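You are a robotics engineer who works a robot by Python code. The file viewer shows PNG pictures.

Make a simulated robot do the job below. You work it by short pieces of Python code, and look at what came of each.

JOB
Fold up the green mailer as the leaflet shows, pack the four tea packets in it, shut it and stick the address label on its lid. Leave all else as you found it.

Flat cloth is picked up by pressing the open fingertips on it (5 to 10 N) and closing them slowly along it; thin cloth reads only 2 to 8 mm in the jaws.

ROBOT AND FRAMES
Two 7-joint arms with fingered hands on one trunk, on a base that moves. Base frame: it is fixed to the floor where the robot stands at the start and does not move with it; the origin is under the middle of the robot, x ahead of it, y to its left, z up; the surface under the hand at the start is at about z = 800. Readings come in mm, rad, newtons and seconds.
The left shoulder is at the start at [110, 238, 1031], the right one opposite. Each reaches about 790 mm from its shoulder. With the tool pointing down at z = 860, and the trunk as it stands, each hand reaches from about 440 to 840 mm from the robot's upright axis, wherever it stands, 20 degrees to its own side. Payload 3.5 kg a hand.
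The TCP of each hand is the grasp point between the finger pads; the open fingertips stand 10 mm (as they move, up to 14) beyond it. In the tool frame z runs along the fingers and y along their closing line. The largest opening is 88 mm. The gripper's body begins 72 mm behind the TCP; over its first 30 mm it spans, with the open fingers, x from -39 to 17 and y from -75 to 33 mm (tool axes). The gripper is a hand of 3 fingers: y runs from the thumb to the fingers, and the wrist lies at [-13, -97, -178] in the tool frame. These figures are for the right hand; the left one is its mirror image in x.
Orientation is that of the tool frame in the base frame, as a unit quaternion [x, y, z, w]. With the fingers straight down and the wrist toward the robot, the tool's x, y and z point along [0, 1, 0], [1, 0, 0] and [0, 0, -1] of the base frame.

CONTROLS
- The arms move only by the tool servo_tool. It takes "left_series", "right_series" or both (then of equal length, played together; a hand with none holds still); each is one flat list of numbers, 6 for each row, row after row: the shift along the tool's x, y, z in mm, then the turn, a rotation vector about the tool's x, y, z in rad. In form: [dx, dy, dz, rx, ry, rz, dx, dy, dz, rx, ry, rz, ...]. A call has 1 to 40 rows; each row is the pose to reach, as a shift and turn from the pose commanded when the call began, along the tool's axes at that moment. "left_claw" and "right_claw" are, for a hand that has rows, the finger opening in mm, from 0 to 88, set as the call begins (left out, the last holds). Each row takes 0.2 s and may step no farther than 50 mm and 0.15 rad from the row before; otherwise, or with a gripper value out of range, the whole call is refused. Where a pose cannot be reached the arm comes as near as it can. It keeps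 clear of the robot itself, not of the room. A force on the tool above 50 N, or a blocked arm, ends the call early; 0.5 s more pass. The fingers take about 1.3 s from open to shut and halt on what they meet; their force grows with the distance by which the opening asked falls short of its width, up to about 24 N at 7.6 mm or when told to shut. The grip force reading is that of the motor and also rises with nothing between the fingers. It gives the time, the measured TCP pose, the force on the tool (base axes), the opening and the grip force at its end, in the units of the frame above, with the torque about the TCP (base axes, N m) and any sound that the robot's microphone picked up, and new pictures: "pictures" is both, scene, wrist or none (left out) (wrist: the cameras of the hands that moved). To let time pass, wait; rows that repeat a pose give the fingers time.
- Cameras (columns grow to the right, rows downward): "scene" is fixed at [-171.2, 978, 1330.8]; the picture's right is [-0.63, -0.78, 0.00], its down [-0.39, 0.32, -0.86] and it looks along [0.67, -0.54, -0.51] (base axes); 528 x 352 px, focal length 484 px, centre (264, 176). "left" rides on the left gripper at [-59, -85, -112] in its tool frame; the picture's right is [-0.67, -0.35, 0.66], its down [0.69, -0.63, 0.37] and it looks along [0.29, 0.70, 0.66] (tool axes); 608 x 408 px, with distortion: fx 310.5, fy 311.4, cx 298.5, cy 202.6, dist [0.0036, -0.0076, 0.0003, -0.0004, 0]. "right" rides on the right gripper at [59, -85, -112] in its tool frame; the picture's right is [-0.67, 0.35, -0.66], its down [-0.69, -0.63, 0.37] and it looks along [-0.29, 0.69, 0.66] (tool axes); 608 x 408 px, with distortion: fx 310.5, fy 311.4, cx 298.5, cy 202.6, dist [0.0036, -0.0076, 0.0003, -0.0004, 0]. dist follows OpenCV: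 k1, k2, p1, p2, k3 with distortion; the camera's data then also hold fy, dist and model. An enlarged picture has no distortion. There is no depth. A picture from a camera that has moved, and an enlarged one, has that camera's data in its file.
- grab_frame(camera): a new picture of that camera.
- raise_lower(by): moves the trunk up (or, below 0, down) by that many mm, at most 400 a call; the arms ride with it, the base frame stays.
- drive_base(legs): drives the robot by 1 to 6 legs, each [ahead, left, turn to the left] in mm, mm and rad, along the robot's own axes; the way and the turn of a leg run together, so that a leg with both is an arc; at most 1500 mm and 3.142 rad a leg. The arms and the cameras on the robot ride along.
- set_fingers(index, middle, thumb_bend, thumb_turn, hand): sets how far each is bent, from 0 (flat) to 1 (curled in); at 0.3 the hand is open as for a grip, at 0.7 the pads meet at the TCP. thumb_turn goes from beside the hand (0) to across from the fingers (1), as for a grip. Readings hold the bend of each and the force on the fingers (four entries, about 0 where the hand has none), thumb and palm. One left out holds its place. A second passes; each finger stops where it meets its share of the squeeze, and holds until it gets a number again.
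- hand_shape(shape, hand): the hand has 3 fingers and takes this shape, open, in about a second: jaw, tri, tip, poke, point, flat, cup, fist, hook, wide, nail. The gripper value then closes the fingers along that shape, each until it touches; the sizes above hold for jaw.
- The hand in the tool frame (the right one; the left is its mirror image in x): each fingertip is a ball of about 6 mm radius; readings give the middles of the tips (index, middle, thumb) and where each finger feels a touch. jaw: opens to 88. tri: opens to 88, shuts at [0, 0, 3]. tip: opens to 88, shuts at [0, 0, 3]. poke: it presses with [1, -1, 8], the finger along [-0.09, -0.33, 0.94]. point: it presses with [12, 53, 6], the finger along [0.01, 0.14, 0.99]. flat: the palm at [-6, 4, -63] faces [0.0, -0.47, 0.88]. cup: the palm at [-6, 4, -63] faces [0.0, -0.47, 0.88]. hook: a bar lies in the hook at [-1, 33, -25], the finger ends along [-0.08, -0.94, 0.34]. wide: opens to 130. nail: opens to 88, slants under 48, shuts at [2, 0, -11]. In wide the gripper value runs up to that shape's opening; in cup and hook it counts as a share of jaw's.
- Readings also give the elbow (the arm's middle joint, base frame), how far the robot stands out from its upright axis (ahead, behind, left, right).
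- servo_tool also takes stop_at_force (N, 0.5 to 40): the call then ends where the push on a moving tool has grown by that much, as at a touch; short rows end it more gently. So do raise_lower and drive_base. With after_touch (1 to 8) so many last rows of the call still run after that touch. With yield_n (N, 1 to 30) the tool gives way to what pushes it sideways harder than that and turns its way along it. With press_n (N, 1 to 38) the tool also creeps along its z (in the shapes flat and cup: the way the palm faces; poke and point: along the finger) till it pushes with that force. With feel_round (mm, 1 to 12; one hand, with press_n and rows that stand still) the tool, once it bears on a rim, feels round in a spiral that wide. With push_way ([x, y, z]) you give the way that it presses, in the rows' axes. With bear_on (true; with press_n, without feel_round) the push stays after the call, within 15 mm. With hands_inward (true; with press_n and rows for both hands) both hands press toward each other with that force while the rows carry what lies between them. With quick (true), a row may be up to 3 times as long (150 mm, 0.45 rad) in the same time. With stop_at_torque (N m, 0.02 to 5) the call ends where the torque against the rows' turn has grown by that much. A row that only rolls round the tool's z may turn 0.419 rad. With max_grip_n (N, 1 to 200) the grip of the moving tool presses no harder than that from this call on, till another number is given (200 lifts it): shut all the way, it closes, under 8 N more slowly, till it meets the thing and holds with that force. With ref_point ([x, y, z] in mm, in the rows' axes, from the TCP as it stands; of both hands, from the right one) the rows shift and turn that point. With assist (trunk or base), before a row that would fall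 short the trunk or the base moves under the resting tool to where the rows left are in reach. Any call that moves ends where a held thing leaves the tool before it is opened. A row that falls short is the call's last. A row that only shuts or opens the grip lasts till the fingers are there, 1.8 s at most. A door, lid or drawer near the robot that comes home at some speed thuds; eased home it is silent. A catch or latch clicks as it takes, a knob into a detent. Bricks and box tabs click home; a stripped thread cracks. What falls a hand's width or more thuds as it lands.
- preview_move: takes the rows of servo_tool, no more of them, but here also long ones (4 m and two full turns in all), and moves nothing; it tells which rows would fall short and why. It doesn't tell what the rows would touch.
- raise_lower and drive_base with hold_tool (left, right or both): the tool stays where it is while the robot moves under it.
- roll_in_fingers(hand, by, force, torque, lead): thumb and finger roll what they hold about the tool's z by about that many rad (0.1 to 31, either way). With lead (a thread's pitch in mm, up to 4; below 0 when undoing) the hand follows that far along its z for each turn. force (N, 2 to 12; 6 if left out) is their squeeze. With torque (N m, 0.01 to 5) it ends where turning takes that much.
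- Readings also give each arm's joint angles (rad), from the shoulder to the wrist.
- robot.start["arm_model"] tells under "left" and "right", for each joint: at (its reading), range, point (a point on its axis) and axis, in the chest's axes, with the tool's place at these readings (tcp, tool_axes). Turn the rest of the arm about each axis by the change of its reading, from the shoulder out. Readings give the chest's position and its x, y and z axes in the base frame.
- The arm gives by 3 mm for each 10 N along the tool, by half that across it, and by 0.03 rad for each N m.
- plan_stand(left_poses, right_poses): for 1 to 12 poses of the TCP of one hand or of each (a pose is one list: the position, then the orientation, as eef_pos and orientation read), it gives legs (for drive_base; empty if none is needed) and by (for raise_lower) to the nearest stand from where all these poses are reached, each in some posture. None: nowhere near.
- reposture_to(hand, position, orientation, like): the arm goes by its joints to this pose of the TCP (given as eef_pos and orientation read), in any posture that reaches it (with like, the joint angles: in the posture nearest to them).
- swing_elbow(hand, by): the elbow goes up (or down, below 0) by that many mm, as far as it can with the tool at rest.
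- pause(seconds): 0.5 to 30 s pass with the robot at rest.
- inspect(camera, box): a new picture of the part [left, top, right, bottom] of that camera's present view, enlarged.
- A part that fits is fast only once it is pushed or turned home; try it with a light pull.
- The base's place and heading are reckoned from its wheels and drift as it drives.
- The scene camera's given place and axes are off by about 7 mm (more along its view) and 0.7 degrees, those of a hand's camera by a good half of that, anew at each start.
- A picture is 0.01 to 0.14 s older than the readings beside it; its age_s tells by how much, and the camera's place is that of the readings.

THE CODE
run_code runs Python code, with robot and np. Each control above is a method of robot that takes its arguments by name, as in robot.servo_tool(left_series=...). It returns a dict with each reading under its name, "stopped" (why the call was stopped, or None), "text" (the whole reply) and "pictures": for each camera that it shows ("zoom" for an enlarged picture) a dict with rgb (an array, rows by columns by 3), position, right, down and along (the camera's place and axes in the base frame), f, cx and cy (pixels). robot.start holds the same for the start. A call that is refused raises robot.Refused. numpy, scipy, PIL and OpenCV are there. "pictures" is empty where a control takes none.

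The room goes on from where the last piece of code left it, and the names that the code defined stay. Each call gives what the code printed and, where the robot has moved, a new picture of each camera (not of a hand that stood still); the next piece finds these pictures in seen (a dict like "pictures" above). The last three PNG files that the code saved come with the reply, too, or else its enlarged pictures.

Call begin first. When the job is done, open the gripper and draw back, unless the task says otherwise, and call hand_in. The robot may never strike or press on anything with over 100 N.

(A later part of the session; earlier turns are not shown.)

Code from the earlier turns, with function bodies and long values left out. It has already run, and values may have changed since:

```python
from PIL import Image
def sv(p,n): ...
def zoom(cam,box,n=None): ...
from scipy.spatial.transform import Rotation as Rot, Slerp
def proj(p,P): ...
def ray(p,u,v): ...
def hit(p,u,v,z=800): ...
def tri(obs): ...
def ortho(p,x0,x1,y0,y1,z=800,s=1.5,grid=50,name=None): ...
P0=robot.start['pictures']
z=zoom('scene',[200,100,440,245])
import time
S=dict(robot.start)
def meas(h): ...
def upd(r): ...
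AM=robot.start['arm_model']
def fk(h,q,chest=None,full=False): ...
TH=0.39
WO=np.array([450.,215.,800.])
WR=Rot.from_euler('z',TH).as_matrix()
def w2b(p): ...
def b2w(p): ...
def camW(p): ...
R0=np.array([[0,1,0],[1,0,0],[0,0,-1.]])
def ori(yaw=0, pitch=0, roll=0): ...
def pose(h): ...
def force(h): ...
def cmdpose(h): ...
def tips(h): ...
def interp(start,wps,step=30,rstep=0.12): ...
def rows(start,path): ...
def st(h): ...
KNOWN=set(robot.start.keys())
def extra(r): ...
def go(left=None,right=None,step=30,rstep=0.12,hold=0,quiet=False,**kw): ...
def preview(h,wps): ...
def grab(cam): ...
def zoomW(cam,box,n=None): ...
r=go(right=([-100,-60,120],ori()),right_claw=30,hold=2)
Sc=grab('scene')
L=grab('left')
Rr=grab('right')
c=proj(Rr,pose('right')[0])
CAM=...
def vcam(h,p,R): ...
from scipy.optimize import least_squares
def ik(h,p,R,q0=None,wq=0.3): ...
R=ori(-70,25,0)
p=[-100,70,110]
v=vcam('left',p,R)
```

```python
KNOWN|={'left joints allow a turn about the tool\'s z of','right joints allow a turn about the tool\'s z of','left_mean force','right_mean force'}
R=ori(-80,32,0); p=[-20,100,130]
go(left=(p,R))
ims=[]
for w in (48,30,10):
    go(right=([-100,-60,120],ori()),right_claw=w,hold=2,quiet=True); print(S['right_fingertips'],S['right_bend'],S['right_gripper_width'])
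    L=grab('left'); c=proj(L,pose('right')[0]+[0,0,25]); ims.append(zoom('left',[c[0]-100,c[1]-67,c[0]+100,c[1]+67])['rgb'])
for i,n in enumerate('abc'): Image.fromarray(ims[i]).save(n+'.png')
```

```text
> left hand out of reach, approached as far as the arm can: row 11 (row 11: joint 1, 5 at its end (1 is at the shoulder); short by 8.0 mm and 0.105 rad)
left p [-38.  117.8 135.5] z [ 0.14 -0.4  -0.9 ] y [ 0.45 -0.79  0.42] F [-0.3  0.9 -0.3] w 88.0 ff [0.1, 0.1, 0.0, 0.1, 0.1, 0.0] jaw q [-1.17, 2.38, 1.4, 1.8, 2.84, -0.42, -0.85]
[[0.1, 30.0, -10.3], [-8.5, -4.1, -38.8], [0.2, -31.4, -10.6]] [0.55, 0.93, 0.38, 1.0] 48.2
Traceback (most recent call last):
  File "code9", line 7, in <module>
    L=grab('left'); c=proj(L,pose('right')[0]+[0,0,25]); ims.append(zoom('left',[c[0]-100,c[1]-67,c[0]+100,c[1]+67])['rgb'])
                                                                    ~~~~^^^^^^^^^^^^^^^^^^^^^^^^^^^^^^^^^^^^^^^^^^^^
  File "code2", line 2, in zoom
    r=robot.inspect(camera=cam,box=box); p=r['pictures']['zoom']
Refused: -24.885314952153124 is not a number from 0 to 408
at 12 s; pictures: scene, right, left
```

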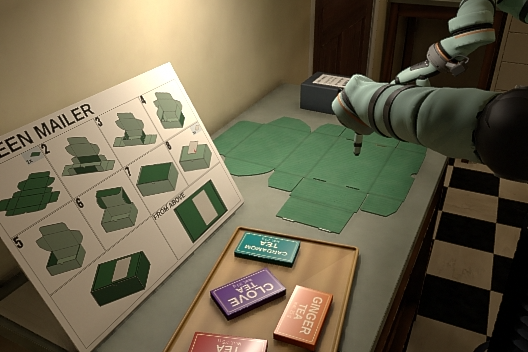

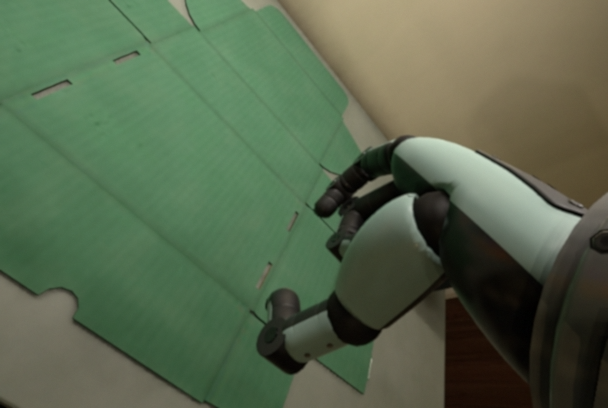

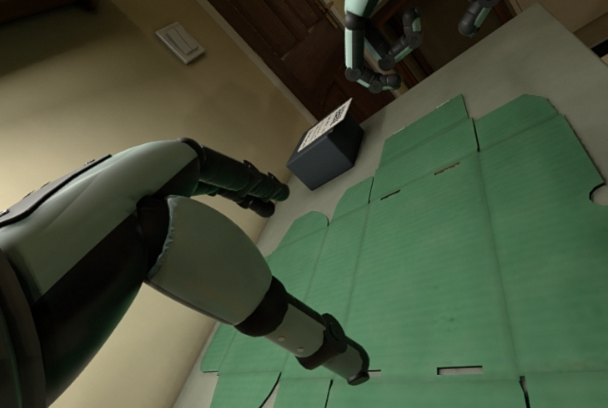

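```python
def zoomat(cam,P,half=60,n=None,p=None):
    p=p or grab(cam); c=proj(p,P); H,Wd=p['rgb'].shape[:2]; hv=half*H/Wd
    cx=np.clip(c[0],half,Wd-half); cy=np.clip(c[1],hv,H-hv)
    return zoomW(cam,[float(cx-half),float(cy-hv),float(cx+half),float(cy+hv)],n)
for w,n in zip((48,30,10),'abc'):
    go(right=([-90,-70,50],ori()),right_claw=w,hold=2,quiet=True); print(S['right_fingertips'],S['right_bend'],S['right_gripper_width'])
    zoomat('left',pose('right')[0]+[0,0,25],90,n+'.png')
```

```text
[[0.1, 30.0, -10.3], [-8.5, -4.1, -38.8], [0.2, -31.4, -10.6]] [0.54, 0.93, 0.38, 1.0] 48.3
[[0.2, 21.9, -10.4], [-8.5, -4.1, -38.8], [0.7, -21.8, -10.4]] [0.67, 0.93, 0.42, 1.0] 31.8
[[1.2, 11.0, -11.1], [-7.5, -3.3, -40.0], [2.8, -13.5, -11.9]] [0.73, 0.93, 0.5, 1.0] 13.4
at 15 s; pictures: scene, right, a.png, b.png, c.png
```

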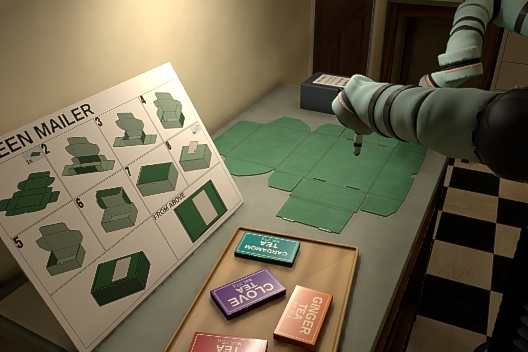

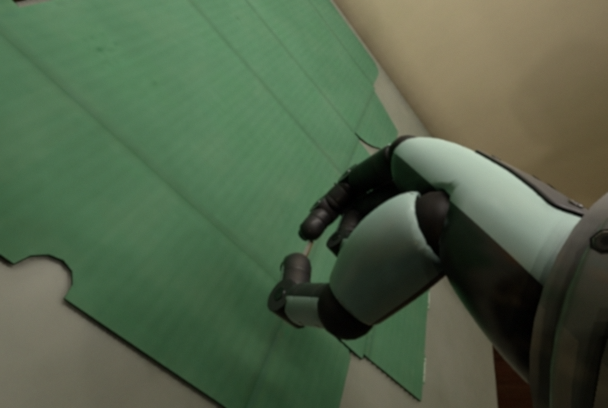

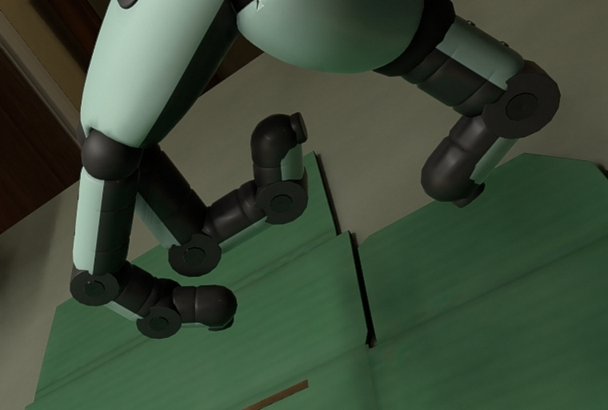

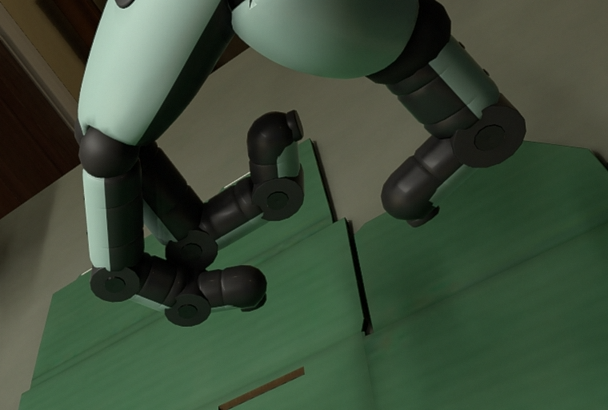

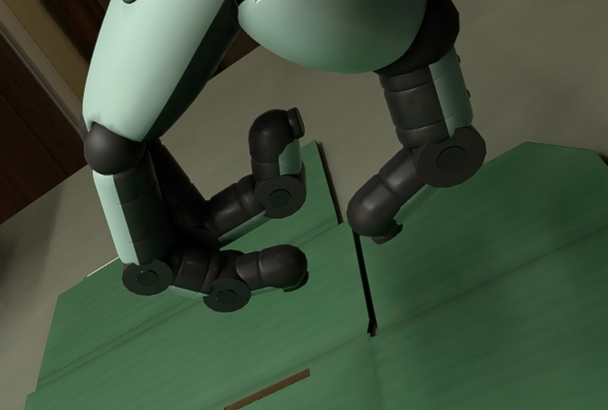

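```python
rng=np.random.default_rng(0)
def margin(h,q):
    rg=np.array(AM[h]['range']); return np.minimum(q-rg[:,0],rg[:,1]-q)
def ikbest(h,p,R,n=25,show=True):
    rg=np.array(AM[h]['range']); pb=w2b(p);Rb=WR@R; mid=rg.mean(1); half=(rg[:,1]-rg[:,0])/2
    def f(q):
        P,Rt=fk(h,q); return np.r_[P-pb,200*Rot.from_matrix(Rb.T@Rt).as_rotvec(),2*((q-mid)/half)**3]
    sols=[]
    for i in range(n):
        s=least_squares(f,rng.uniform(rg[:,0]+.1,rg[:,1]-.1),bounds=(rg[:,0]+0.02,rg[:,1]-0.02),max_nfev=60)
        if np.linalg.norm(s.fun[:6])<1.5 and not any(np.abs(s.x-x).max()<0.3 for x in sols): sols.append(s.x)
    sols.sort(key=lambda q:-margin(h,q).min())
    if show:
        for q in sols[:5]: print('   ',np.round(q,2),'m',round(margin(h,q).min(),2),'elbow',np.round(b2w(fk(h,q,full=True)[2][3])))
    return sols
print('shoulders',b2w(fk('left',S['left_joint angles'],full=True)[2][1]),b2w(fk('right',S['right_joint angles'],full=True)[2][1]),S['trunk travel left (down, up)'])
t=time.time()
for p,o in [([-10,60,10],(0,0,0)),([-10,60,10],(-45,0,0)),([-10,120,10],(-90,0,0)),([-10,120,10],(-90,30,0)),([-10,400,20],(0,0,0))]:
    print(p,o); ikbest('left',p,ori(*o),n=14)
print(time.time()-t)
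```

```text
shoulders [-507.03247334  228.52857607  245.34832755] [-469.50036264 -241.01221578  248.17420835] [-125.0, 330.0]
[-10, 60, 10] (0, 0, 0)
    [ 1.27  0.67 -0.86  1.85  1.25 -1.99  1.83] m 0.66 elbow [-211.  332.  121.]
    [ 1.56  0.83 -1.26  1.86  1.31 -1.68  1.95] m 0.65 elbow [-193.  346.  207.]
    [ 1.98  0.85 -1.79  1.87  1.33 -1.29  2.06] m 0.65 elbow [-188.  320.  310.]
    [ 2.06  0.83 -1.89  1.86 -2.47  1.2  -1.72] m 0.39 elbow [-189.  309.  329.]
[-10, 60, 10] (-45, 0, 0)
    [ 1.04  0.55 -0.45  1.77  1.38 -1.75  0.65] m 0.74 elbow [-246.  324.   59.]
    [ 1.22  0.8  -0.79  1.78  1.44 -1.41  0.71] m 0.73 elbow [-227.  371.  130.]
    [ 1.84  1.01 -1.67  1.79  1.48 -0.73  0.79] m 0.72 elbow [-206.  370.  287.]
    [ 2.02  0.97 -1.92  1.79 -1.95  0.55 -2.6 ] m 0.4 elbow [-204.  351.  325.]
    [ 0.95 -0.12  0.16  1.76  2.51  2.3   1.79] m 0.28 elbow [-290.  156.    4.]
[-10, 120, 10] (-90, 0, 0)
    [ 1.56  1.03 -1.3   1.47 -1.37  1.18  1.84] m 1.04 elbow [-218.  396.  230.]
    [ 1.18  0.78 -0.58  1.46  2.11 -1.72 -0.33] m 0.75 elbow [-231.  371.  122.]
    [ 1.46  1.   -1.13  1.47  2.33 -1.28 -0.58] m 0.53 elbow [-221.  397.  207.]
    [ 2.15 -0.24  2.28  1.46  1.18  2.14  0.05] m 0.16 elbow [-219.   53.  269.]
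    [ 2.27  0.8  -2.52  1.46 -2.67 -0.83 -1.6 ] m 0.05 elbow [-202.  300.  372.]
[-10, 120, 10] (-90, 30, 0)
    [ 1.01  0.83 -0.53  1.35 -1.44  1.42  1.47] m 1.17 elbow [-264.  398.   96.]
    [ 1.25  1.04 -1.05  1.36 -0.88  1.15  1.33] m 1.15 elbow [-249.  421.  167.]
    [ 0.95  0.7  -0.31  1.34  2.38 -1.6  -0.72] m 0.49 elbow [-268.  375.   66.]
    [ 1.86  1.04 -2.11  1.36 -2.45 -1.09 -1.83] m 0.41 elbow [-212.  383.  284.]
    [1.06 0.02 0.65 1.35 2.81 2.84 0.56] m 0.02 elbow [-255.  202.   26.]
[-10, 400, 20] (0, 0, 0)
    [ 0.6   1.22 -0.11  1.77  1.43 -1.45  0.84] m 0.75 elbow [-374.  498.  135.]
    [ 0.62  0.86  0.2   1.77  1.35 -1.84  0.76] m 0.74 elbow [-354.  444.   55.]
    [ 1.04  1.62 -0.91  1.79  1.49 -0.93  0.9 ] m 0.72 elbow [-370.  512.  258.]
    [1.15 0.04 1.06 1.8  2.08 2.3  1.48] m 0.44 elbow [-239.  209.   43.]
    [ 1.57  1.68 -1.57  1.81 -2.06  0.75 -2.6 ] m 0.4 elbow [-360.  502.  300.]
4.326029062271118
at 15 s; pictures: none, as the robot has not moved
```

```python
def repost(h,p,R,like):
    q,e=ik(h,p,R,like); 
    r=upd(robot.reposture_to(hand=h,position=w2b(p).tolist(),orientation=Rot.from_matrix(WR@R).as_quat().tolist(),like=[float(x) for x in q])); extra(r); st(h); return r
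go(right=([-90,-230,260],ori(0,0,0)))
go(left=([-60,130,260],pose('left')[1]))
QA=[1.45,0.85,-1.1,1.85,1.35,-1.6,1.0]
repost('left',[-80,170,250],ori(-35,0,0),QA)
repost('right',[-80,-190,250],ori(35,0,0),QA)
```

```text
right p [ -90.9 -230.8  258.9] z [ 0.  0. -1.] y [ 1.   -0.01  0.  ] F [-0.4 -1.  -0.8] w 9.9 ff [0.1, 0.0, 0.1, 0.0, 0.0, 0.0] nail q [2.19, 1.56, -1.3, 2.13, -2.1, 1.74, -2.58]
left p [-61.1 129.9 259.7] z [ 0.14 -0.4  -0.91] y [ 0.45 -0.79  0.42] F [ 0.  -0.8  0.1] w 88.0 ff [0.1, 0.0, 0.1, 0.0, 0.1, 0.1] jaw q [-0.8, 2.27, 1.35, 1.79, 2.83, -0.7, -0.46]
left p [-81.5 170.2 250.7] z [ 0. -0. -1.] y [ 0.82 -0.57  0.  ] F [-0.1 -0.4  0.4] w 88.0 ff [0.0, 0.1, 0.0, 0.0, 0.0, 0.0] jaw q [1.67, 1.39, -0.74, 2.02, 2.16, -1.66, 1.0]
right p [ -80.1 -190.4  250.8] z [-0. -0. -1.] y [ 0.82  0.57 -0.  ] F [1.  0.3 1.4] w 10.0 ff [0.1, 0.0, 0.1, 0.0, 0.0, 0.0] nail q [1.72, 1.41, -0.78, 2.0, 2.19, -1.65, 0.96]
at 27 s; pictures: scene, right, left
```

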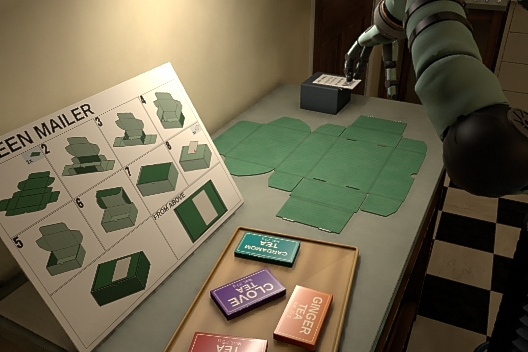

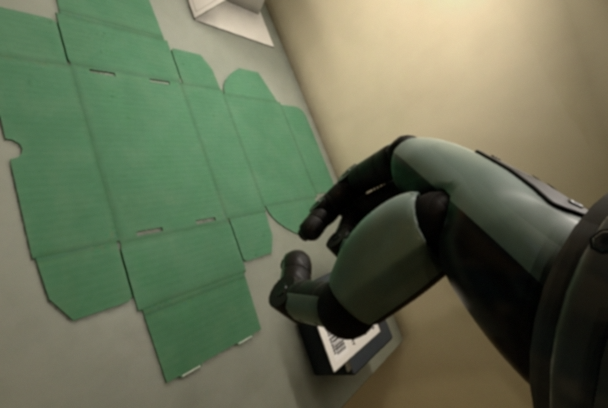

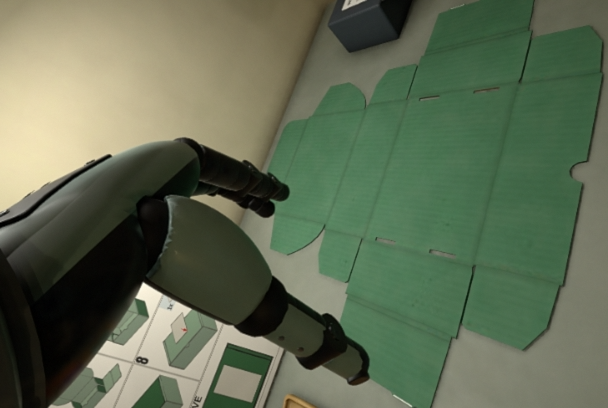

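```python
VIEWS={'left':[],'right':[]}
def keep(h):
    p=grab(h); VIEWS[h].append((p,pose(h))); return p
keep('left');keep('right')
def shape(h,s):
    r=upd(robot.hand_shape(shape=s,hand=h)); extra(r); print(h,s,S[h+'_fingertips'],S[h+'_bend'])
shape('right','poke'); shape('left','poke')
def touchz(h,x,y,R,z0=25,z1=-12,f=2):
    go(**{h:([x,y,z0],R)},quiet=True)
    r=go(**{h:([x,y,z1],R)},step=2,stop_at_force=f,quiet=True)
    r=upd(robot.pause(seconds=0.5))
    print('touch',np.round(tips(h)[0],1),np.round(force(h),1),np.round(pose(h)[0],1),S[h+'_finger forces'])
    go(**{h:([x,y,z0],R)},quiet=True)
R=ori(35,0,0)
go(right=([-110,-200,60],R)); keep('right')
touchz('right',-110,-200,R,z0=30)
touchz('right',-20,-60,R,z0=30); keep('right')
touchz('right',-110,-60,R,z0=30); keep('right')
```

```text
right poke [[1.3, 4.7, 4.0], [-7.4, -2.8, -37.2], [11.4, 2.3, -32.4]] [0.66, 0.91, 1.0, 0.9]
left poke [[-1.2, 2.7, 3.5], [7.4, -3.6, -36.5], [-11.0, 2.4, -32.1]] [0.69, 0.91, 1.0, 0.9]
right p [-110.6 -198.3   58.7] z [-0. -0. -1.] y [ 0.82  0.57 -0.  ] F [-0.1  0.4  0.3] w 0.1 ff [0.0, 0.0, 0.1, 0.0, 0.1, 0.0] poke q [1.14, 1.45, -0.78, 2.31, 1.56, -1.21, 0.95]
STOPPED: stopped in row 14 (right hand): the force on the tool changed by as much as was asked; the commanded pose now lies on the row's line, as far along as the tool got
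touch [-111.7 -200.6    6.7] [0.4 0.3 0.6] [-110.1 -201.8   10. ] [0.0, 0.0, 0.0, 0.0, 0.0, 0.1]
STOPPED: stopped in row 12 (right hand): the force on the tool changed by as much as was asked; the commanded pose now lies on the row's line, as far along as the tool got
touch [-21.4 -57.9   9.6] [0.5 0.6 0.7] [-19.8 -59.1  12.9] [0.7, 0.0, 0.1, 0.0, 0.1, 0.0]
STOPPED: stopped in row 11 (right hand): the force on the tool changed by as much as was asked; the commanded pose now lies on the row's line, as far along as the tool got
  > right_touch: [[3.6, 2.5, 9.0], -, -]
touch [-111.   -58.2    8.9] [ 0.5 -1.3  3.7] [-109.4  -59.5   12.2] [1.9, 0.1, 0.1, 0.0, 0.1, 0.0]
at 48 s; pictures: scene, right, left
```

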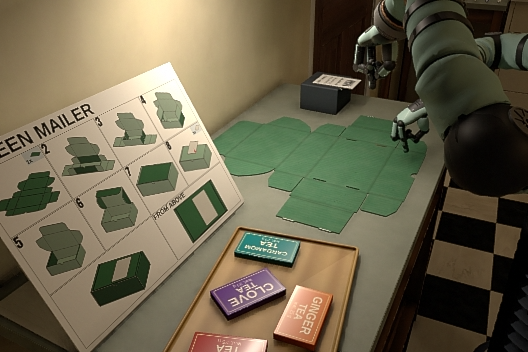

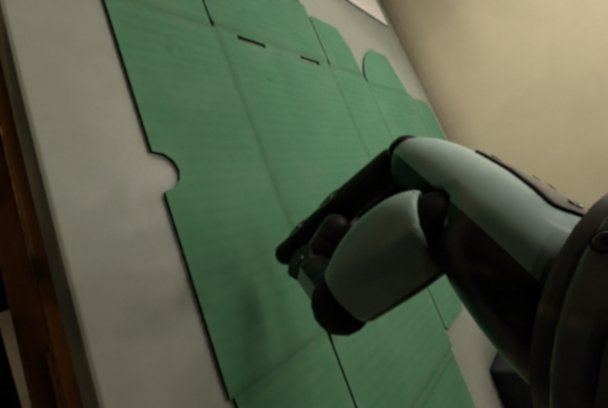

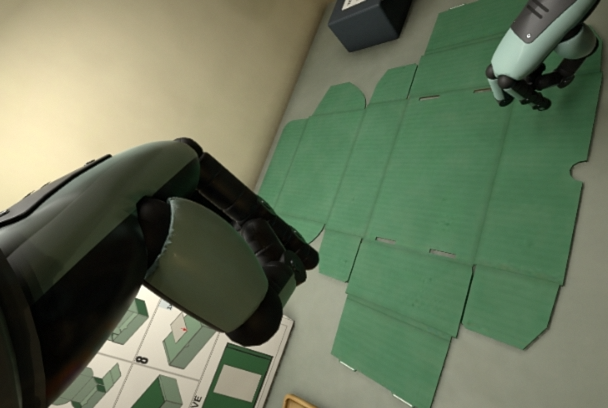

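```python
KNOWN|={'left_touch','right_touch'}
go(left=([-120,260,250],ori(-35,0,0)),quiet=True)
for p,o in [([-60,-90,110],(20,0,0)),([-20,-120,160],(70,-10,0)),([20,-60,120],(95,-15,0)),([-90,-40,200],(0,-20,0)),([-40,-170,130],(45,0,15))]:
    go(right=(p,ori(*o)),hold=1); keep('right')
go(right=([-120,-260,250],ori(35,0,0)),quiet=True)
for p,o in [([-60,100,110],(-20,0,0)),([-20,130,160],(-70,-10,0)),([20,70,120],(-95,-15,0)),([-90,50,200],(0,-20,0)),([-40,170,130],(-45,0,-15))]:
    go(left=(p,ori(*o)),hold=1); keep('left')
for h,n in(('left','a.png'),('right','b.png')):
    ims=[ortho(p,-170,350,-290,290,z=3,s=0.7,grid=100) for p,_ in VIEWS[h]]
    while len(ims)%3: ims.append(ims[0]*0)
    Image.fromarray(np.vstack([np.hstack(ims[i:i+3]) for i in range(0,len(ims),3)])).save(n)
```

```text
right p [-59.8 -91.  110.4] z [-0. -0. -1.] y [ 0.94  0.35 -0.  ] F [ 1.  -0.2 -0.5] w 0.1 ff [0.0, 0.0, 0.0, 0.0, 0.0, 0.0] poke q [1.57, 1.02, -0.98, 2.1, 1.6, -1.7, 1.58]
right p [ -20.  -119.5  159.7] z [-0.06 -0.17 -0.98] y [ 0.33  0.93 -0.18] F [ 0.1  0.2 -0.2] w 0.1 ff [0.0, 0.0, 0.0, 0.0, 0.0, 0.0] poke q [1.62, 0.94, -0.82, 1.58, 2.22, -1.8, 0.33]
right p [ 21.5 -61.8 120.6] z [ 0.02 -0.26 -0.97] y [-0.08  0.96 -0.26] F [ 0.4 -0.2 -0.4] w 0.1 ff [0.0, 0.0, 0.0, 0.0, 0.1, 0.0] poke q [1.7, 0.6, -0.86, 1.13, 2.26, -1.97, -0.13]
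right p [-89.4 -38.9 199.8] z [-0.34  0.   -0.94] y [ 0.94 -0.   -0.34] F [-0.3  0.3 -0.9] w 0.1 ff [0.0, 0.0, 0.0, 0.0, 0.0, 0.1] poke q [2.19, 0.87, -1.36, 1.75, 2.31, -1.87, 1.96]
right p [ -41.7 -170.9  129.7] z [-0.18  0.18 -0.97] y [ 0.71  0.71 -0.  ] F [0.4 0.2 0.1] w 0.1 ff [0.1, 0.0, 0.0, 0.0, 0.0, 0.0] poke q [1.38, 1.26, -0.79, 1.82, 2.15, -1.32, 0.52]
left p [-59.  100.3 112.1] z [ 0.  0. -1.] y [ 0.94 -0.34  0.  ] F [ 0.3 -0.  -0.2] w 0.0 ff [0.1, 0.0, 0.0, 0.1, 0.0, 0.0] poke q [1.56, 1.12, -0.98, 2.14, 1.61, -1.64, 1.53]
left p [-18.3 130.4 159.7] z [-0.06  0.16 -0.98] y [ 0.34 -0.93 -0.17] F [ 0.2 -0.3  0.2] w 0.0 ff [0.0, 0.0, 0.0, 0.1, 0.0, 0.0] poke q [1.61, 1.03, -0.83, 1.6, 2.27, -1.77, 0.28]
left p [ 20.6  69.7 120.3] z [ 0.02  0.26 -0.97] y [-0.08 -0.96 -0.26] F [ 0.7 -0.1  0.1] w 0.0 ff [0.0, 0.0, 0.0, 0.1, 0.1, 0.0] poke q [1.69, 0.69, -0.89, 1.2, 2.31, -1.96, -0.14]
left p [-91.7  50.5 199.1] z [-0.33 -0.   -0.94] y [ 0.94  0.01 -0.33] F [ 0.2  0.6 -0.1] w 0.0 ff [0.0, 0.0, 0.0, 0.0, 0.1, 0.1] poke q [2.19, 0.97, -1.39, 1.82, 2.31, -1.84, 1.93]
left p [-39.3 168.9 129.8] z [-0.19 -0.18 -0.97] y [ 0.7  -0.71  0.  ] F [-0.6 -0.1  0.2] w 0.0 ff [0.0, 0.0, 0.0, 0.0, 0.0, 0.1] poke q [1.42, 1.33, -0.85, 1.81, 2.22, -1.28, 0.44]
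at 73 s; pictures: scene, right, left, a.png, b.png
```

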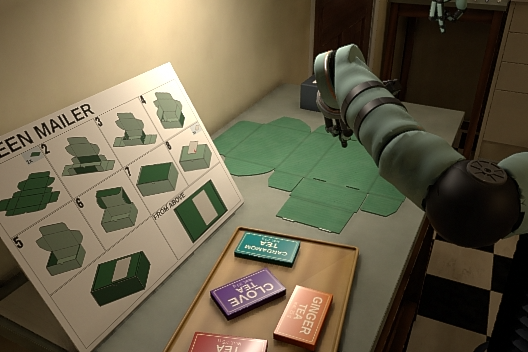

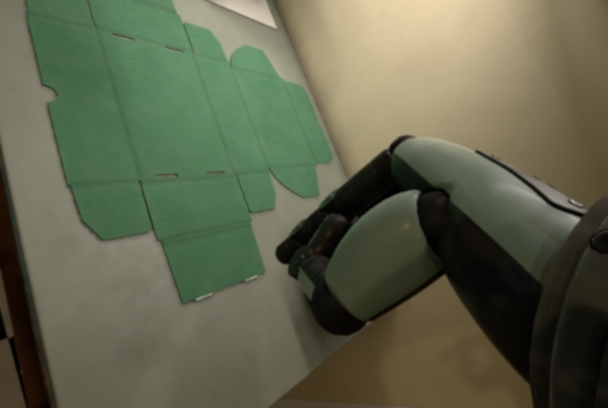

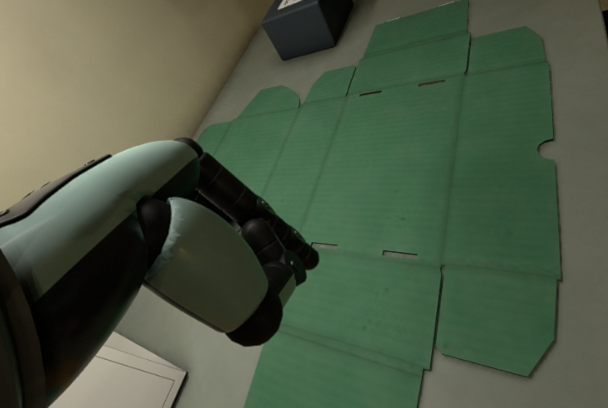

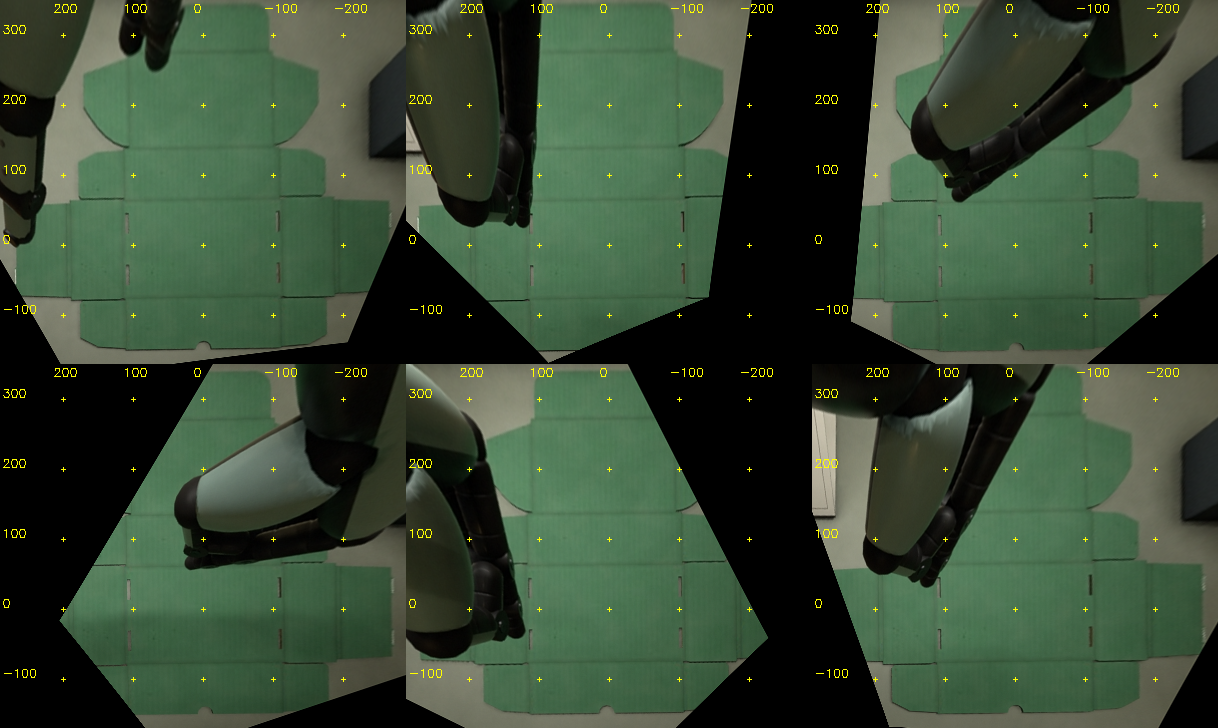

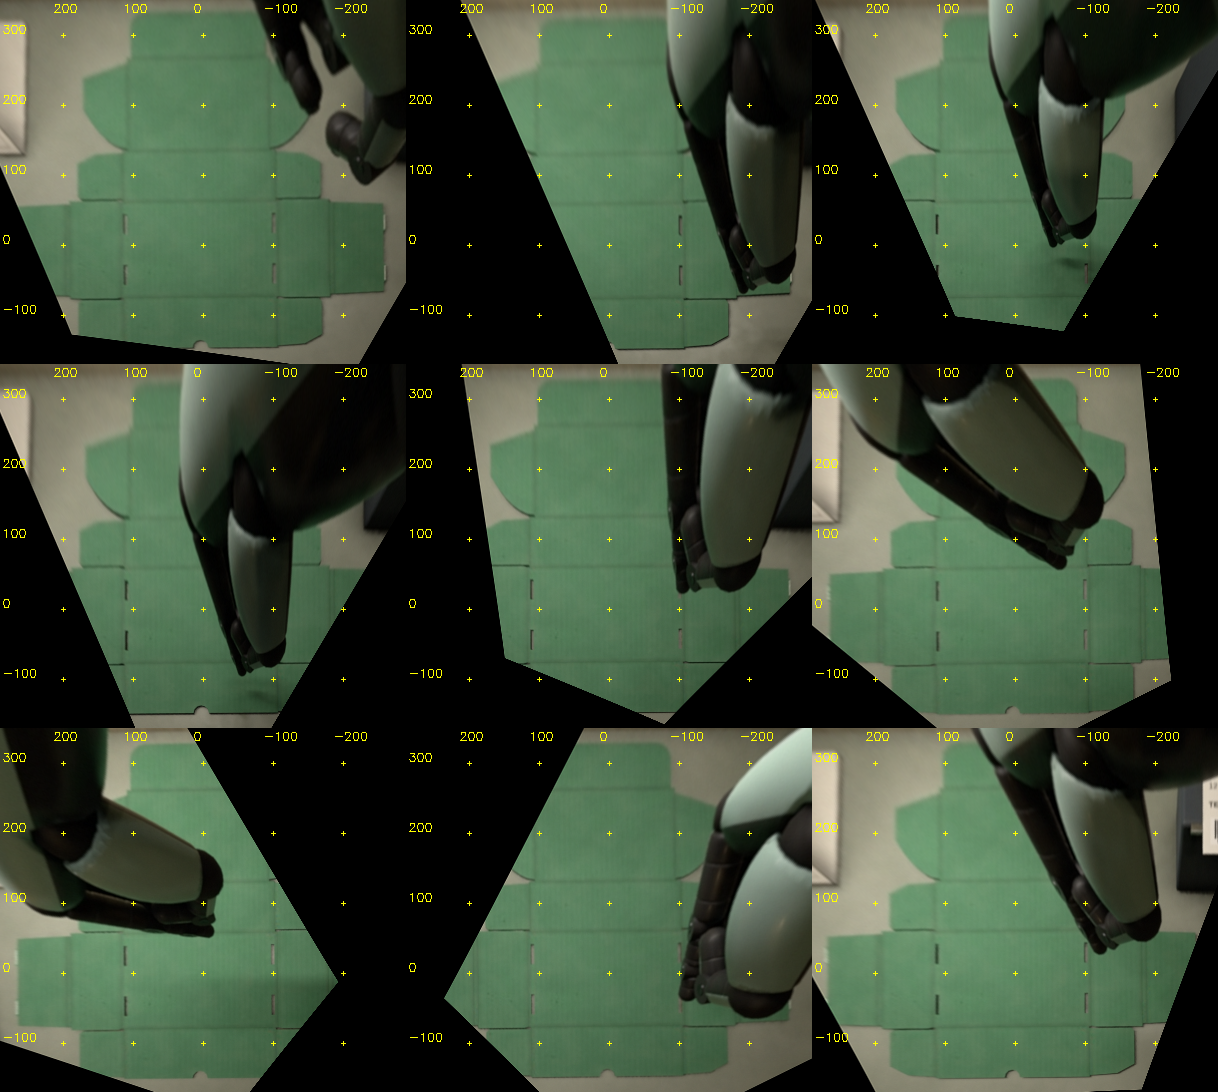

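```python
from scipy.ndimage import map_coordinates, gaussian_filter1d
lines={'xf':(0,-78,[(-80,-45),(-40,-5),(5,40),(50,90)]),'xb':(0,61,[(-80,-45),(-40,-5),(5,40),(50,90)]),'xl':(0,134,[(-80,-45),(-40,-5),(5,40),(50,90)]),'xt':(0,268,[(-70,-35),(-30,5),(10,45),(50,85)]),
'ylf':(1,113,[(-135,-90)]),'yrf':(1,-106,[(-135,-90)]),'ylb':(1,113,[(75,120)]),'yrb':(1,-106,[(75,120)]),'yll':(1,106,[(150,195),(200,250)]),'yrl':(1,-99,[(150,195),(200,250)])}
def findline(p,ax,c,a,b):
    o=np.arange(-10,10.01,0.25); t=np.linspace(a,b,40); O,T=np.meshgrid(o,t,indexing='ij')
    P=np.stack([c+O,T,O*0+3],-1) if ax==0 else np.stack([T,c+O,O*0+3],-1)
    uv=proj(p,P); H,Wd=p['rgb'].shape[:2]
    if np.isnan(uv).any() or uv.min()<2 or uv[...,0].max()>Wd-3 or uv[...,1].max()>H-3: return None
    im=p['rgb'].astype(float); g=map_coordinates(im[...,1],[uv[...,1],uv[...,0]],order=1); rr=map_coordinates(im[...,0],[uv[...,1],uv[...,0]],order=1)
    if ((g-rr)/(g+1)).min()<0.12: return None
    pr=g.mean(1); d=gaussian_filter1d(pr,5,order=2,mode='nearest'); i=np.argmax(d[8:-8])+8
    if i in(8,len(o)-9): return None
    P=[c+o[i],(a+b)/2,3] if ax==0 else [(a+b)/2,c+o[i],3]
    return proj(p,P)
OBS=[]
for h in VIEWS:
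    for vi,(p,ps) in enumerate(VIEWS[h]):
        for k,(ax,c,segs) in lines.items():
            for a,b in segs:
                uv=findline(p,ax,c,a,b)
                if uv is not None: OBS.append((h,vi,k,uv))
print(len(OBS))
def corr(p,c):
    q=dict(p); A=np.array([p['right'],p['down'],p['along']]).T
    q['position']=p['position']+A@c[:3]; A=A@Rot.from_rotvec(c[3:]).as_matrix()
    q['right'],q['down'],q['along']=A.T; return q
keys=list(lines)
def res(x):
    cs={'left':x[:6],'right':x[6:12]}; th=x[12]; o=[]
    cams={(h,i):corr(p,cs[h]) for h in VIEWS for i,(p,_) in enumerate(VIEWS[h])}
    for h,vi,k,uv in OBS:
        P=hit(cams[h,vi],*uv,z=3); ax=lines[k][0]
        v=P[0]*np.cos(th)+P[1]*np.sin(th) if ax==0 else -P[0]*np.sin(th)+P[1]*np.cos(th)
        o.append(v-x[13+keys.index(k)])
    return np.r_[o,x[0:3]/8,x[3:6]/0.015,x[6:9]/8,x[9:12]/0.015]
x0=np.r_[np.zeros(13),[lines[k][1] for k in keys]]
s=least_squares(res,x0,loss='soft_l1',f_scale=0.5,x_scale=np.r_[1,1,1,.003,.003,.003,1,1,1,.003,.003,.003,.003,np.ones(len(keys))])
print(np.round(s.x[:13],4)); print(dict(zip(keys,np.round(s.x[13:],1)))); print(np.median(np.abs(res(x0))),np.median(np.abs(s.fun)),np.percentile(np.abs(s.fun),90))
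CAL={'left':s.x[:6],'right':s.x[6:12],'scene':np.zeros(6)}
```

```text
232
[ 2.2394e+00 -2.6950e-01 -4.0880e-01 -5.6000e-03  5.1000e-03  3.0000e-04
 -2.4590e-01  3.3885e+00 -5.3057e+00  3.7000e-03 -5.0000e-04  2.0000e-04
  1.1500e-02]
{'xf': np.float64(-78.3), 'xb': np.float64(59.6), 'xl': np.float64(132.2), 'xt': np.float64(265.8), 'ylf': np.float64(113.3), 'yrf': np.float64(-106.3), 'ylb': np.float64(114.0), 'yrb': np.float64(-105.7), 'yll': np.float64(105.8), 'yrl': np.float64(-97.1)}
2.491860286308743 0.4522617940321787 1.1974841107037335
at 73 s; pictures: none, as the robot has not moved
```

```python
def setframe(x,y,th):
    global WO,WR,TH
    WO=w2b([x,y,0]); TH+=th; WR=Rot.from_euler('z',TH).as_matrix()
def toB(p):
    q=dict(p); q['position']=w2b(p['position'])
    for k in('right','down','along'): q[k]=WR@p[k]
    return q
VB={h:[toB(corr(p,CAL[h])) for p,_ in VIEWS[h]] for h in VIEWS}
th=0.0115; cx,cy=-9.35,3.85
setframe(cx*np.cos(th)-cy*np.sin(th),cx*np.sin(th)+cy*np.cos(th),th)
SCA=np.array([P0['scene'][k] for k in('right','down','along')]).T
def fix(p,cam):
    c=CAL[cam]
    A=SCA if cam=='scene' else meas(cam)[1]@CAM[cam][1].T
    q=dict(p); q['position']=np.array(p['position'])+A@c[:3]; Rc=Rot.from_rotvec(A@c[3:]).as_matrix()
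    for k in('right','down','along'): q[k]=Rc@np.array(p[k])
    return camW(q)
def grab(cam): return fix(robot.grab_frame(camera=cam)['pictures'][cam],cam)
def zoomW(cam,box,n=None): return fix(zoom(cam,box,n),cam)
lines={'xf':(0,-69,[(-85,-45),(-40,-5),(5,40),(50,85)]),'xb':(0,69,[(-85,-45),(-40,-5),(5,40),(50,85)]),'xl':(0,141.6,[(-85,-45),(-40,-5),(5,40),(50,85)]),'xt':(0,275.2,[(-70,-35),(-30,5),(10,45),(50,85)]),
'ylf':(1,109.8,[(-125,-85)]),'yrf':(1,-109.8,[(-125,-85)]),'ylb':(1,109.8,[(85,125)]),'yrb':(1,-109.8,[(85,125)]),'yll':(1,101.5,[(160,205),(210,260)]),'yrl':(1,-101.5,[(160,205),(210,260)])}
zs=fix(z,'scene'); ob=[]
for k,(ax,c,segs) in lines.items():
    for a,b in segs:
        uv=findline(zs,ax,c,a,b)
        if uv is not None: ob.append((k,uv))
def res2(x):
    CAL['scene']=x; p=fix(z,'scene')
    return np.r_[[hit(p,*uv,z=3)[lines[k][0]]-lines[k][1] for k,uv in ob],x[:3]/8,x[3:]/0.012]
print(len(ob),np.round(res2(np.zeros(6)),1))
s2=least_squares(res2,np.zeros(6),loss='soft_l1',x_scale=[1,1,1,.002,.002,.002]); print(np.round(s2.x,4),np.round(s2.fun,1)); CAL['scene']=s2.x
ortho(camW(VB['left'][0]),-160,360,-290,290,z=3,s=2,name='a.png',grid=20);ortho(camW(VB['right'][-1]),-160,360,-290,290,z=3,s=2,name='b.png',grid=20);
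print(WO,TH)
```

```text
22 [ 5.1  3.6 -1.7  3.6 -4.7  1.1 -3.4 -3.9 -3.4 -2.4  2.8  0.8  2.8 -3.2
 -0.4 -4.2 -8.   2.8 -0.2  5.6  7.3  4.5  0.   0.   0.   0.   0.   0. ]
[-5.9421e+00 -2.9089e+00  5.1542e+00 -0.0000e+00  5.8000e-03  1.8200e-02] [ 3.2  2.4 -2.1  1.6 -5.9  0.7 -3.  -5.6 -4.3 -2.5  3.6  0.5  3.3 -2.
  1.6 -0.3  0.  -0.1  0.   0.3  0.3 -0.2 -0.7 -0.4  0.6 -0.   0.5  1.5]
[439.88897293 214.88985667 800.        ] 0.4015
at 73 s; pictures: a.png, b.png
```

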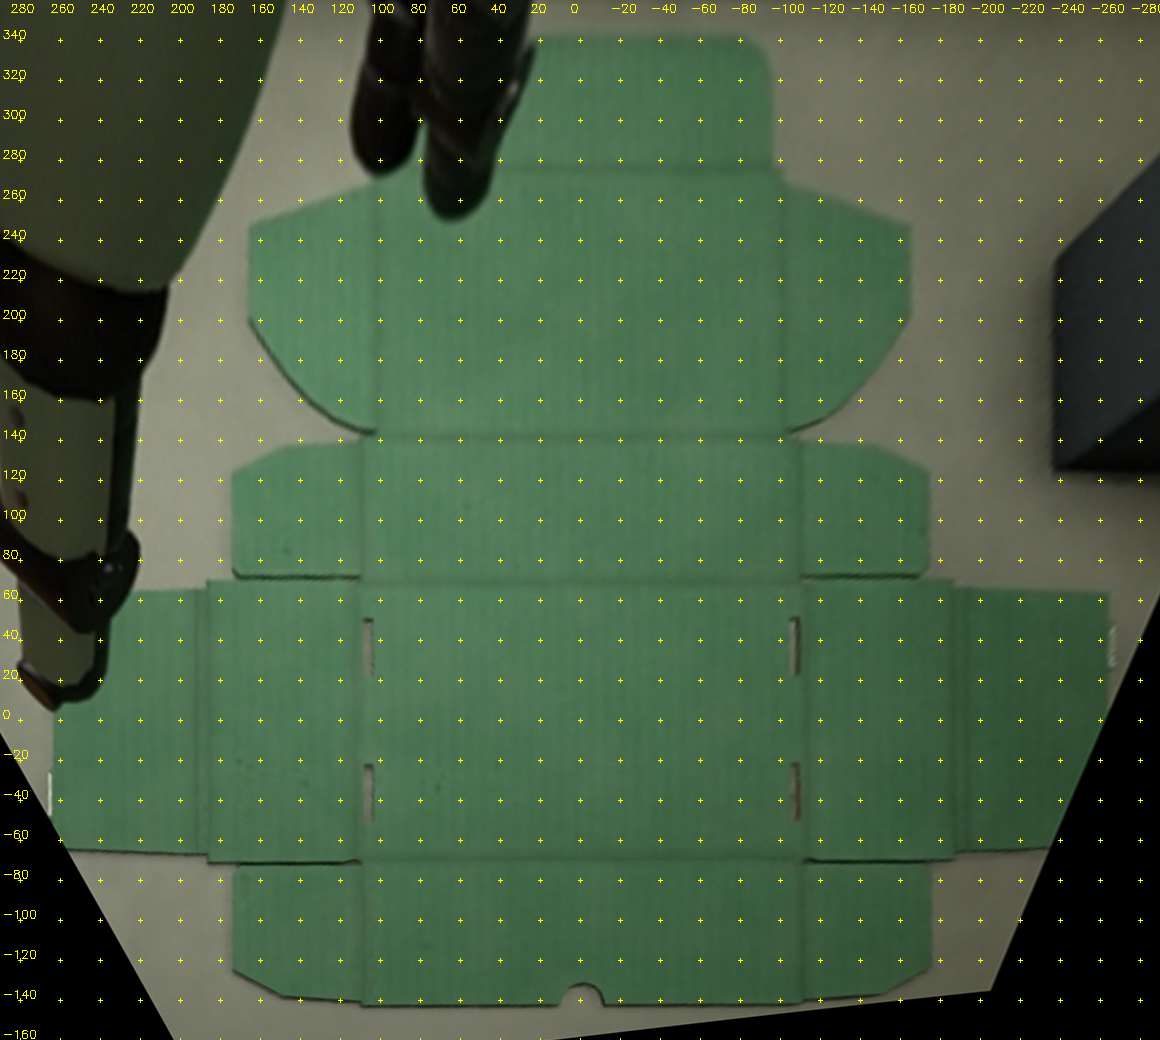

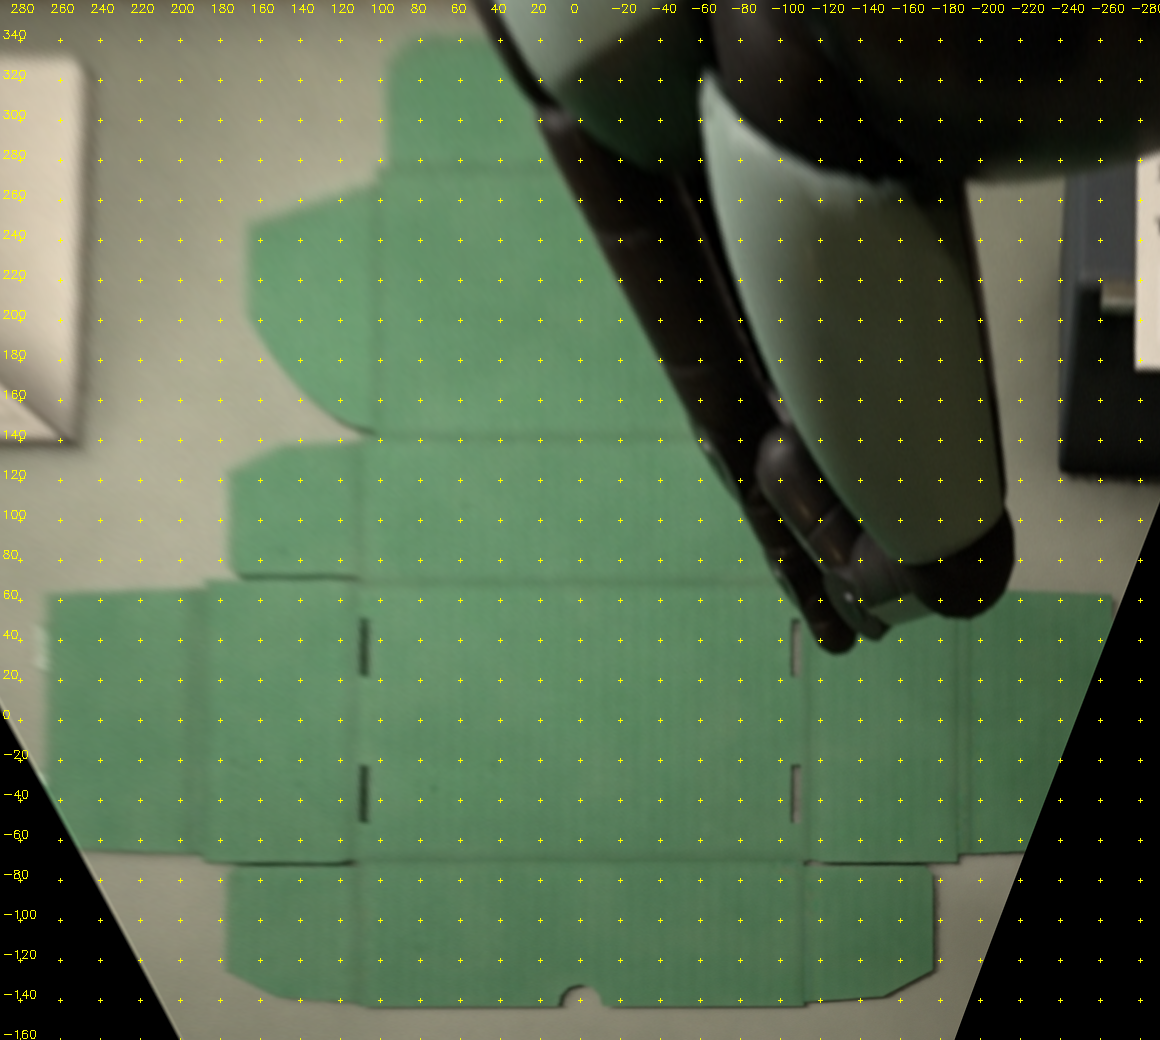

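```python
def fingers(h,**k):
    r=upd(robot.set_fingers(hand=h,**k)); extra(r); print(h,S[h+'_fingertips'],S[h+'_bend'],S[h+'_finger forces'])
def claw(h,w,n=2,**k):
    r=upd(robot.servo_tool(**{h+'_series':[0]*6*n,h+'_claw':w},**k)); extra(r); print(h,'w',S[h+'_gripper_width'],S[h+'_fingertips'],S[h+'_finger forces']); return r
def press(h,f,n=5,way=(0,0,-1),**k):
    R=pose(h)[1]
    r=upd(robot.servo_tool(**{h+'_series':[0]*6*n},press_n=f,push_way=(R.T@np.array(way,float)).tolist(),**k)); extra(r); st(h); print(np.round(tips(h),1).tolist()); return r
shape('left','jaw')
RL=ori(-90,0,0)
go(left=[([15,50,60],RL),([15,50,16],RL)])
press('left',10,n=8,bear_on=True)
shape('right','nail'); claw('right',48)
fingers('right',index=0.93)
go(right=([-135,-45,40],ori(0,3,0)))
print(tips('right'))
zoomat('left',tips('right')[2],70,'a.png');
```

```text
left jaw [[-4.9, 47.5, 2.9], [8.7, 45.5, 4.0], [0.2, -46.0, 2.1]] [0.31, 0.33, 0.37, 0.98]
left p [14.8 49.6 16.5] z [-0. -0. -1.] y [-0. -1.  0.] F [-0.4  0.4 -0.1] w 87.3 ff [0.0, 0.0, 0.1, 0.0, 0.0, 0.1] jaw q [1.41, 0.76, -0.89, 1.39, 2.13, -1.47, -0.34]
  > left_still pressing with: 10
left p [15.  49.8 12.1] z [ 0.   -0.02 -1.  ] y [ 0.   -1.    0.02] F [ 0.9  3.5 10.7] w 86.3 ff [0.0, 9.8, 0.0, 0.0, 0.1, 0.1] jaw q [1.39, 0.76, -0.88, 1.38, 2.12, -1.45, -0.36]
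[[10.1, 2.3, 10.0], [23.7, 0.2, 10.4], [14.9, 99.6, 10.3]]
  > left_still pressing with: 10
right nail [[0.0, 46.4, 3.2], [-7.7, -3.4, -38.6], [0.2, -47.6, 1.6]] [0.32, 0.93, 0.34, 0.97]
  > left_still pressing with: 10
right w 48.5 [[-0.1, 29.9, -11.1], [-7.7, -3.4, -38.6], [0.7, -29.6, -10.7]] [0.0, 0.0, 0.0, 0.1, 0.0, 0.0]
  > left_still pressing with: 10
right [[5.6, -3.3, -23.5], [-7.7, -3.4, -38.6], [0.7, -29.6, -10.7]] [0.83, 0.93, 0.38, 1.0] [0.0, 0.0, 0.0, 0.1, 0.0, 0.0]
  > left_still pressing with: 10
right p [-133.5  -46.6   38.9] z [ 0.05 -0.01 -1.  ] y [ 1.   -0.01  0.05] F [-0.5 -0.6  0.2] w 18.0 ff [0.0, 0.0, 0.0, 0.0, 0.1, 0.0] fingers q [1.77, 0.78, -1.4, 2.33, 1.57, -2.1, 2.63]
[[-147.91229467  -42.22412582   76.05768932]
 [-139.05043162  -54.08397513   77.29920358]
 [-164.56081156  -46.4404527    48.04502302]]
at 86 s; pictures: scene, right, left, a.png
```

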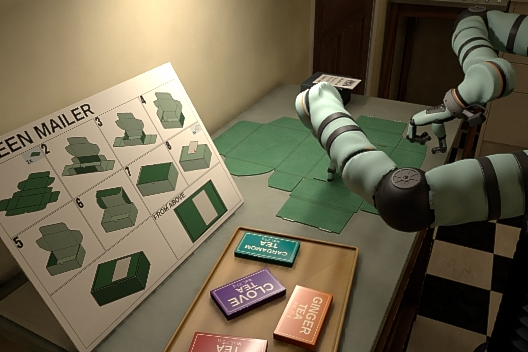

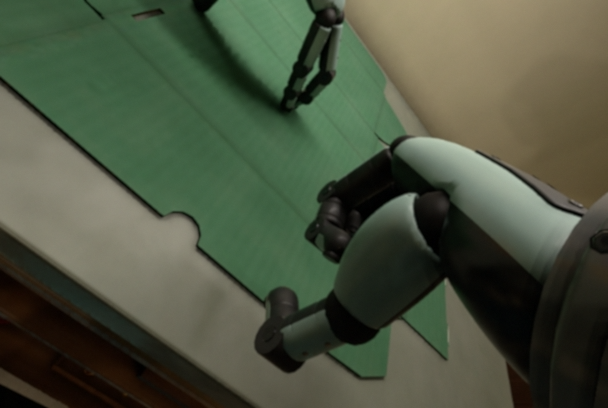

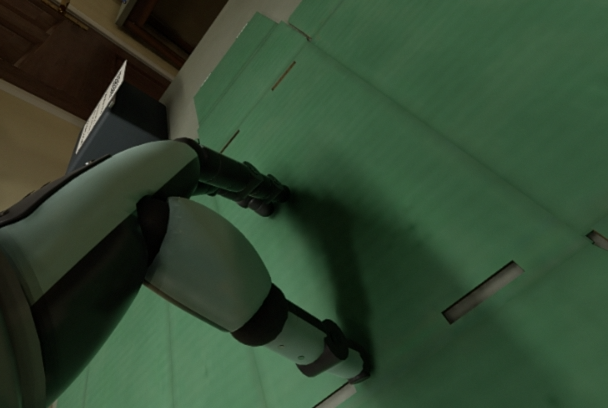

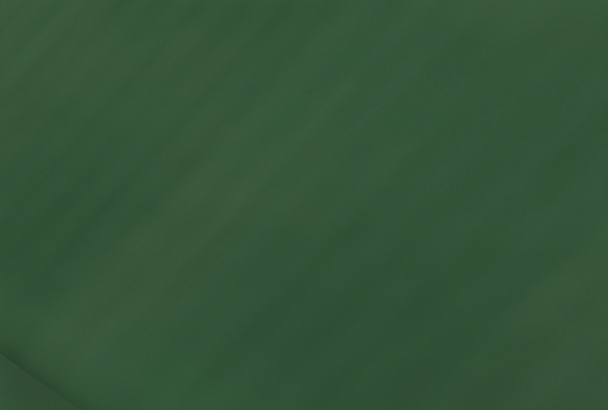

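```python
KNOWN|={'left_still pressing with','right_still pressing with'}
def tipgo(h,i,P,R=None,**k):
    # move so that fingertip i comes to P (list of points or a point)
    off=np.array(S[h+'_fingertips'][i]) if isinstance(i,int) else np.array(i)
    P=np.atleast_2d(np.array(P,float)); 
    Rs=R if isinstance(R,list) else [R if R is not None else pose(h)[1]]*len(P)
    return go(**{h:[(p-r@off,r) for p,r in zip(P,Rs)]},**k)
def tp(h,i): print(h,'tip',np.round(tips(h)[i],1),'F',np.round(force(h),1),'ff',S[h+'_finger forces'],'touch',S.get(h+'_touch'))
RR=ori(0,3,0)
tipgo('right',2,[-160,-45,14],RR,quiet=True)
tipgo('right',2,[-160,-45,0],RR,step=1.5,stop_at_force=2.5,quiet=True); tp('right',2)
press('right',2.5,n=4); tp('right',2)
z0=tips('right')[2][2]
for x in (-154,-150,-147,-144):
    p,R=cmdpose('right'); d=x-tips('right')[2][0]
    r=upd(robot.servo_tool(right_series=rows((p,R),[(p+[d*k/3,0,0],R) for k in(1,2,3,3,3)]),press_n=2.5,push_way=(R.T@[0,0,-1]).tolist())); extra(r); tp('right',2); print(np.round(force('left'),1))
    if force('right')[0]<-7: break
zoomat('right',tips('right')[2],70,'a.png');zoomat('scene',tips('right')[2],40,'b.png');
```

```text
STOPPED: stopped in row 7 (right hand): the force on the tool changed by as much as was asked; the commanded pose now lies on the row's line, as far along as the tool got
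right tip [-160.6  -46.2    7.3] F [-0.1  0.1  1.5] ff [0.0, 0.0, 0.0, 0.0, 1.2, 0.0] touch [None, None, [-3.0, -26.9, -3.6]]
right p [-128.6  -44.4   -2.5] z [ 0.04  0.   -1.  ] y [1.   0.01 0.04] F [ 0.1 -0.3  2.6] w 17.8 ff [0.0, 0.0, 0.0, 0.1, 2.8, 0.0] fingers q [1.66, 0.75, -1.44, 2.28, 1.41, -2.05, 2.58]
[[-142.6, -40.5, 34.8], [-133.6, -52.2, 35.9], [-158.3, -44.3, 7.3]]
right tip [-158.3  -44.3    7.3] F [ 0.1 -0.3  2.6] ff [0.0, 0.0, 0.0, 0.1, 2.8, 0.0] touch [None, None, [-3.4, -26.7, -3.2]]
right tip [-156.6  -43.8    7.4] F [-0.5  0.   1.7] ff [0.0, 0.1, 0.0, 0.0, 1.2, 0.0] touch [None, None, [-3.0, -27.6, -4.5]]
[ 1.   0.9 11.9]
right tip [-149.2  -43.5    6.9] F [-1.3  0.5  2.9] ff [0.1, 0.1, 0.1, 0.0, 2.6, 0.1] touch [None, None, [-2.7, -26.3, -3.9]]
[ 2.7  0.9 10. ]
right tip [-147.8  -43.3    7.1] F [-1.   1.3  2.8] ff [0.0, 0.0, 0.0, 0.1, 2.9, 0.0] touch [None, None, [-3.1, -27.4, -3.8]]
[ 1.5 -0.8  8.9]
right tip [-144.8  -43.8    8.1] F [-2.5 -0.6  3.9] ff [0.0, 0.0, 0.0, 0.0, 4.9, 0.0] touch [None, None, [-0.5, -28.6, -5.7]]
[1.9 0.1 9.6]
at 98 s; pictures: scene, right, a.png, b.png
```

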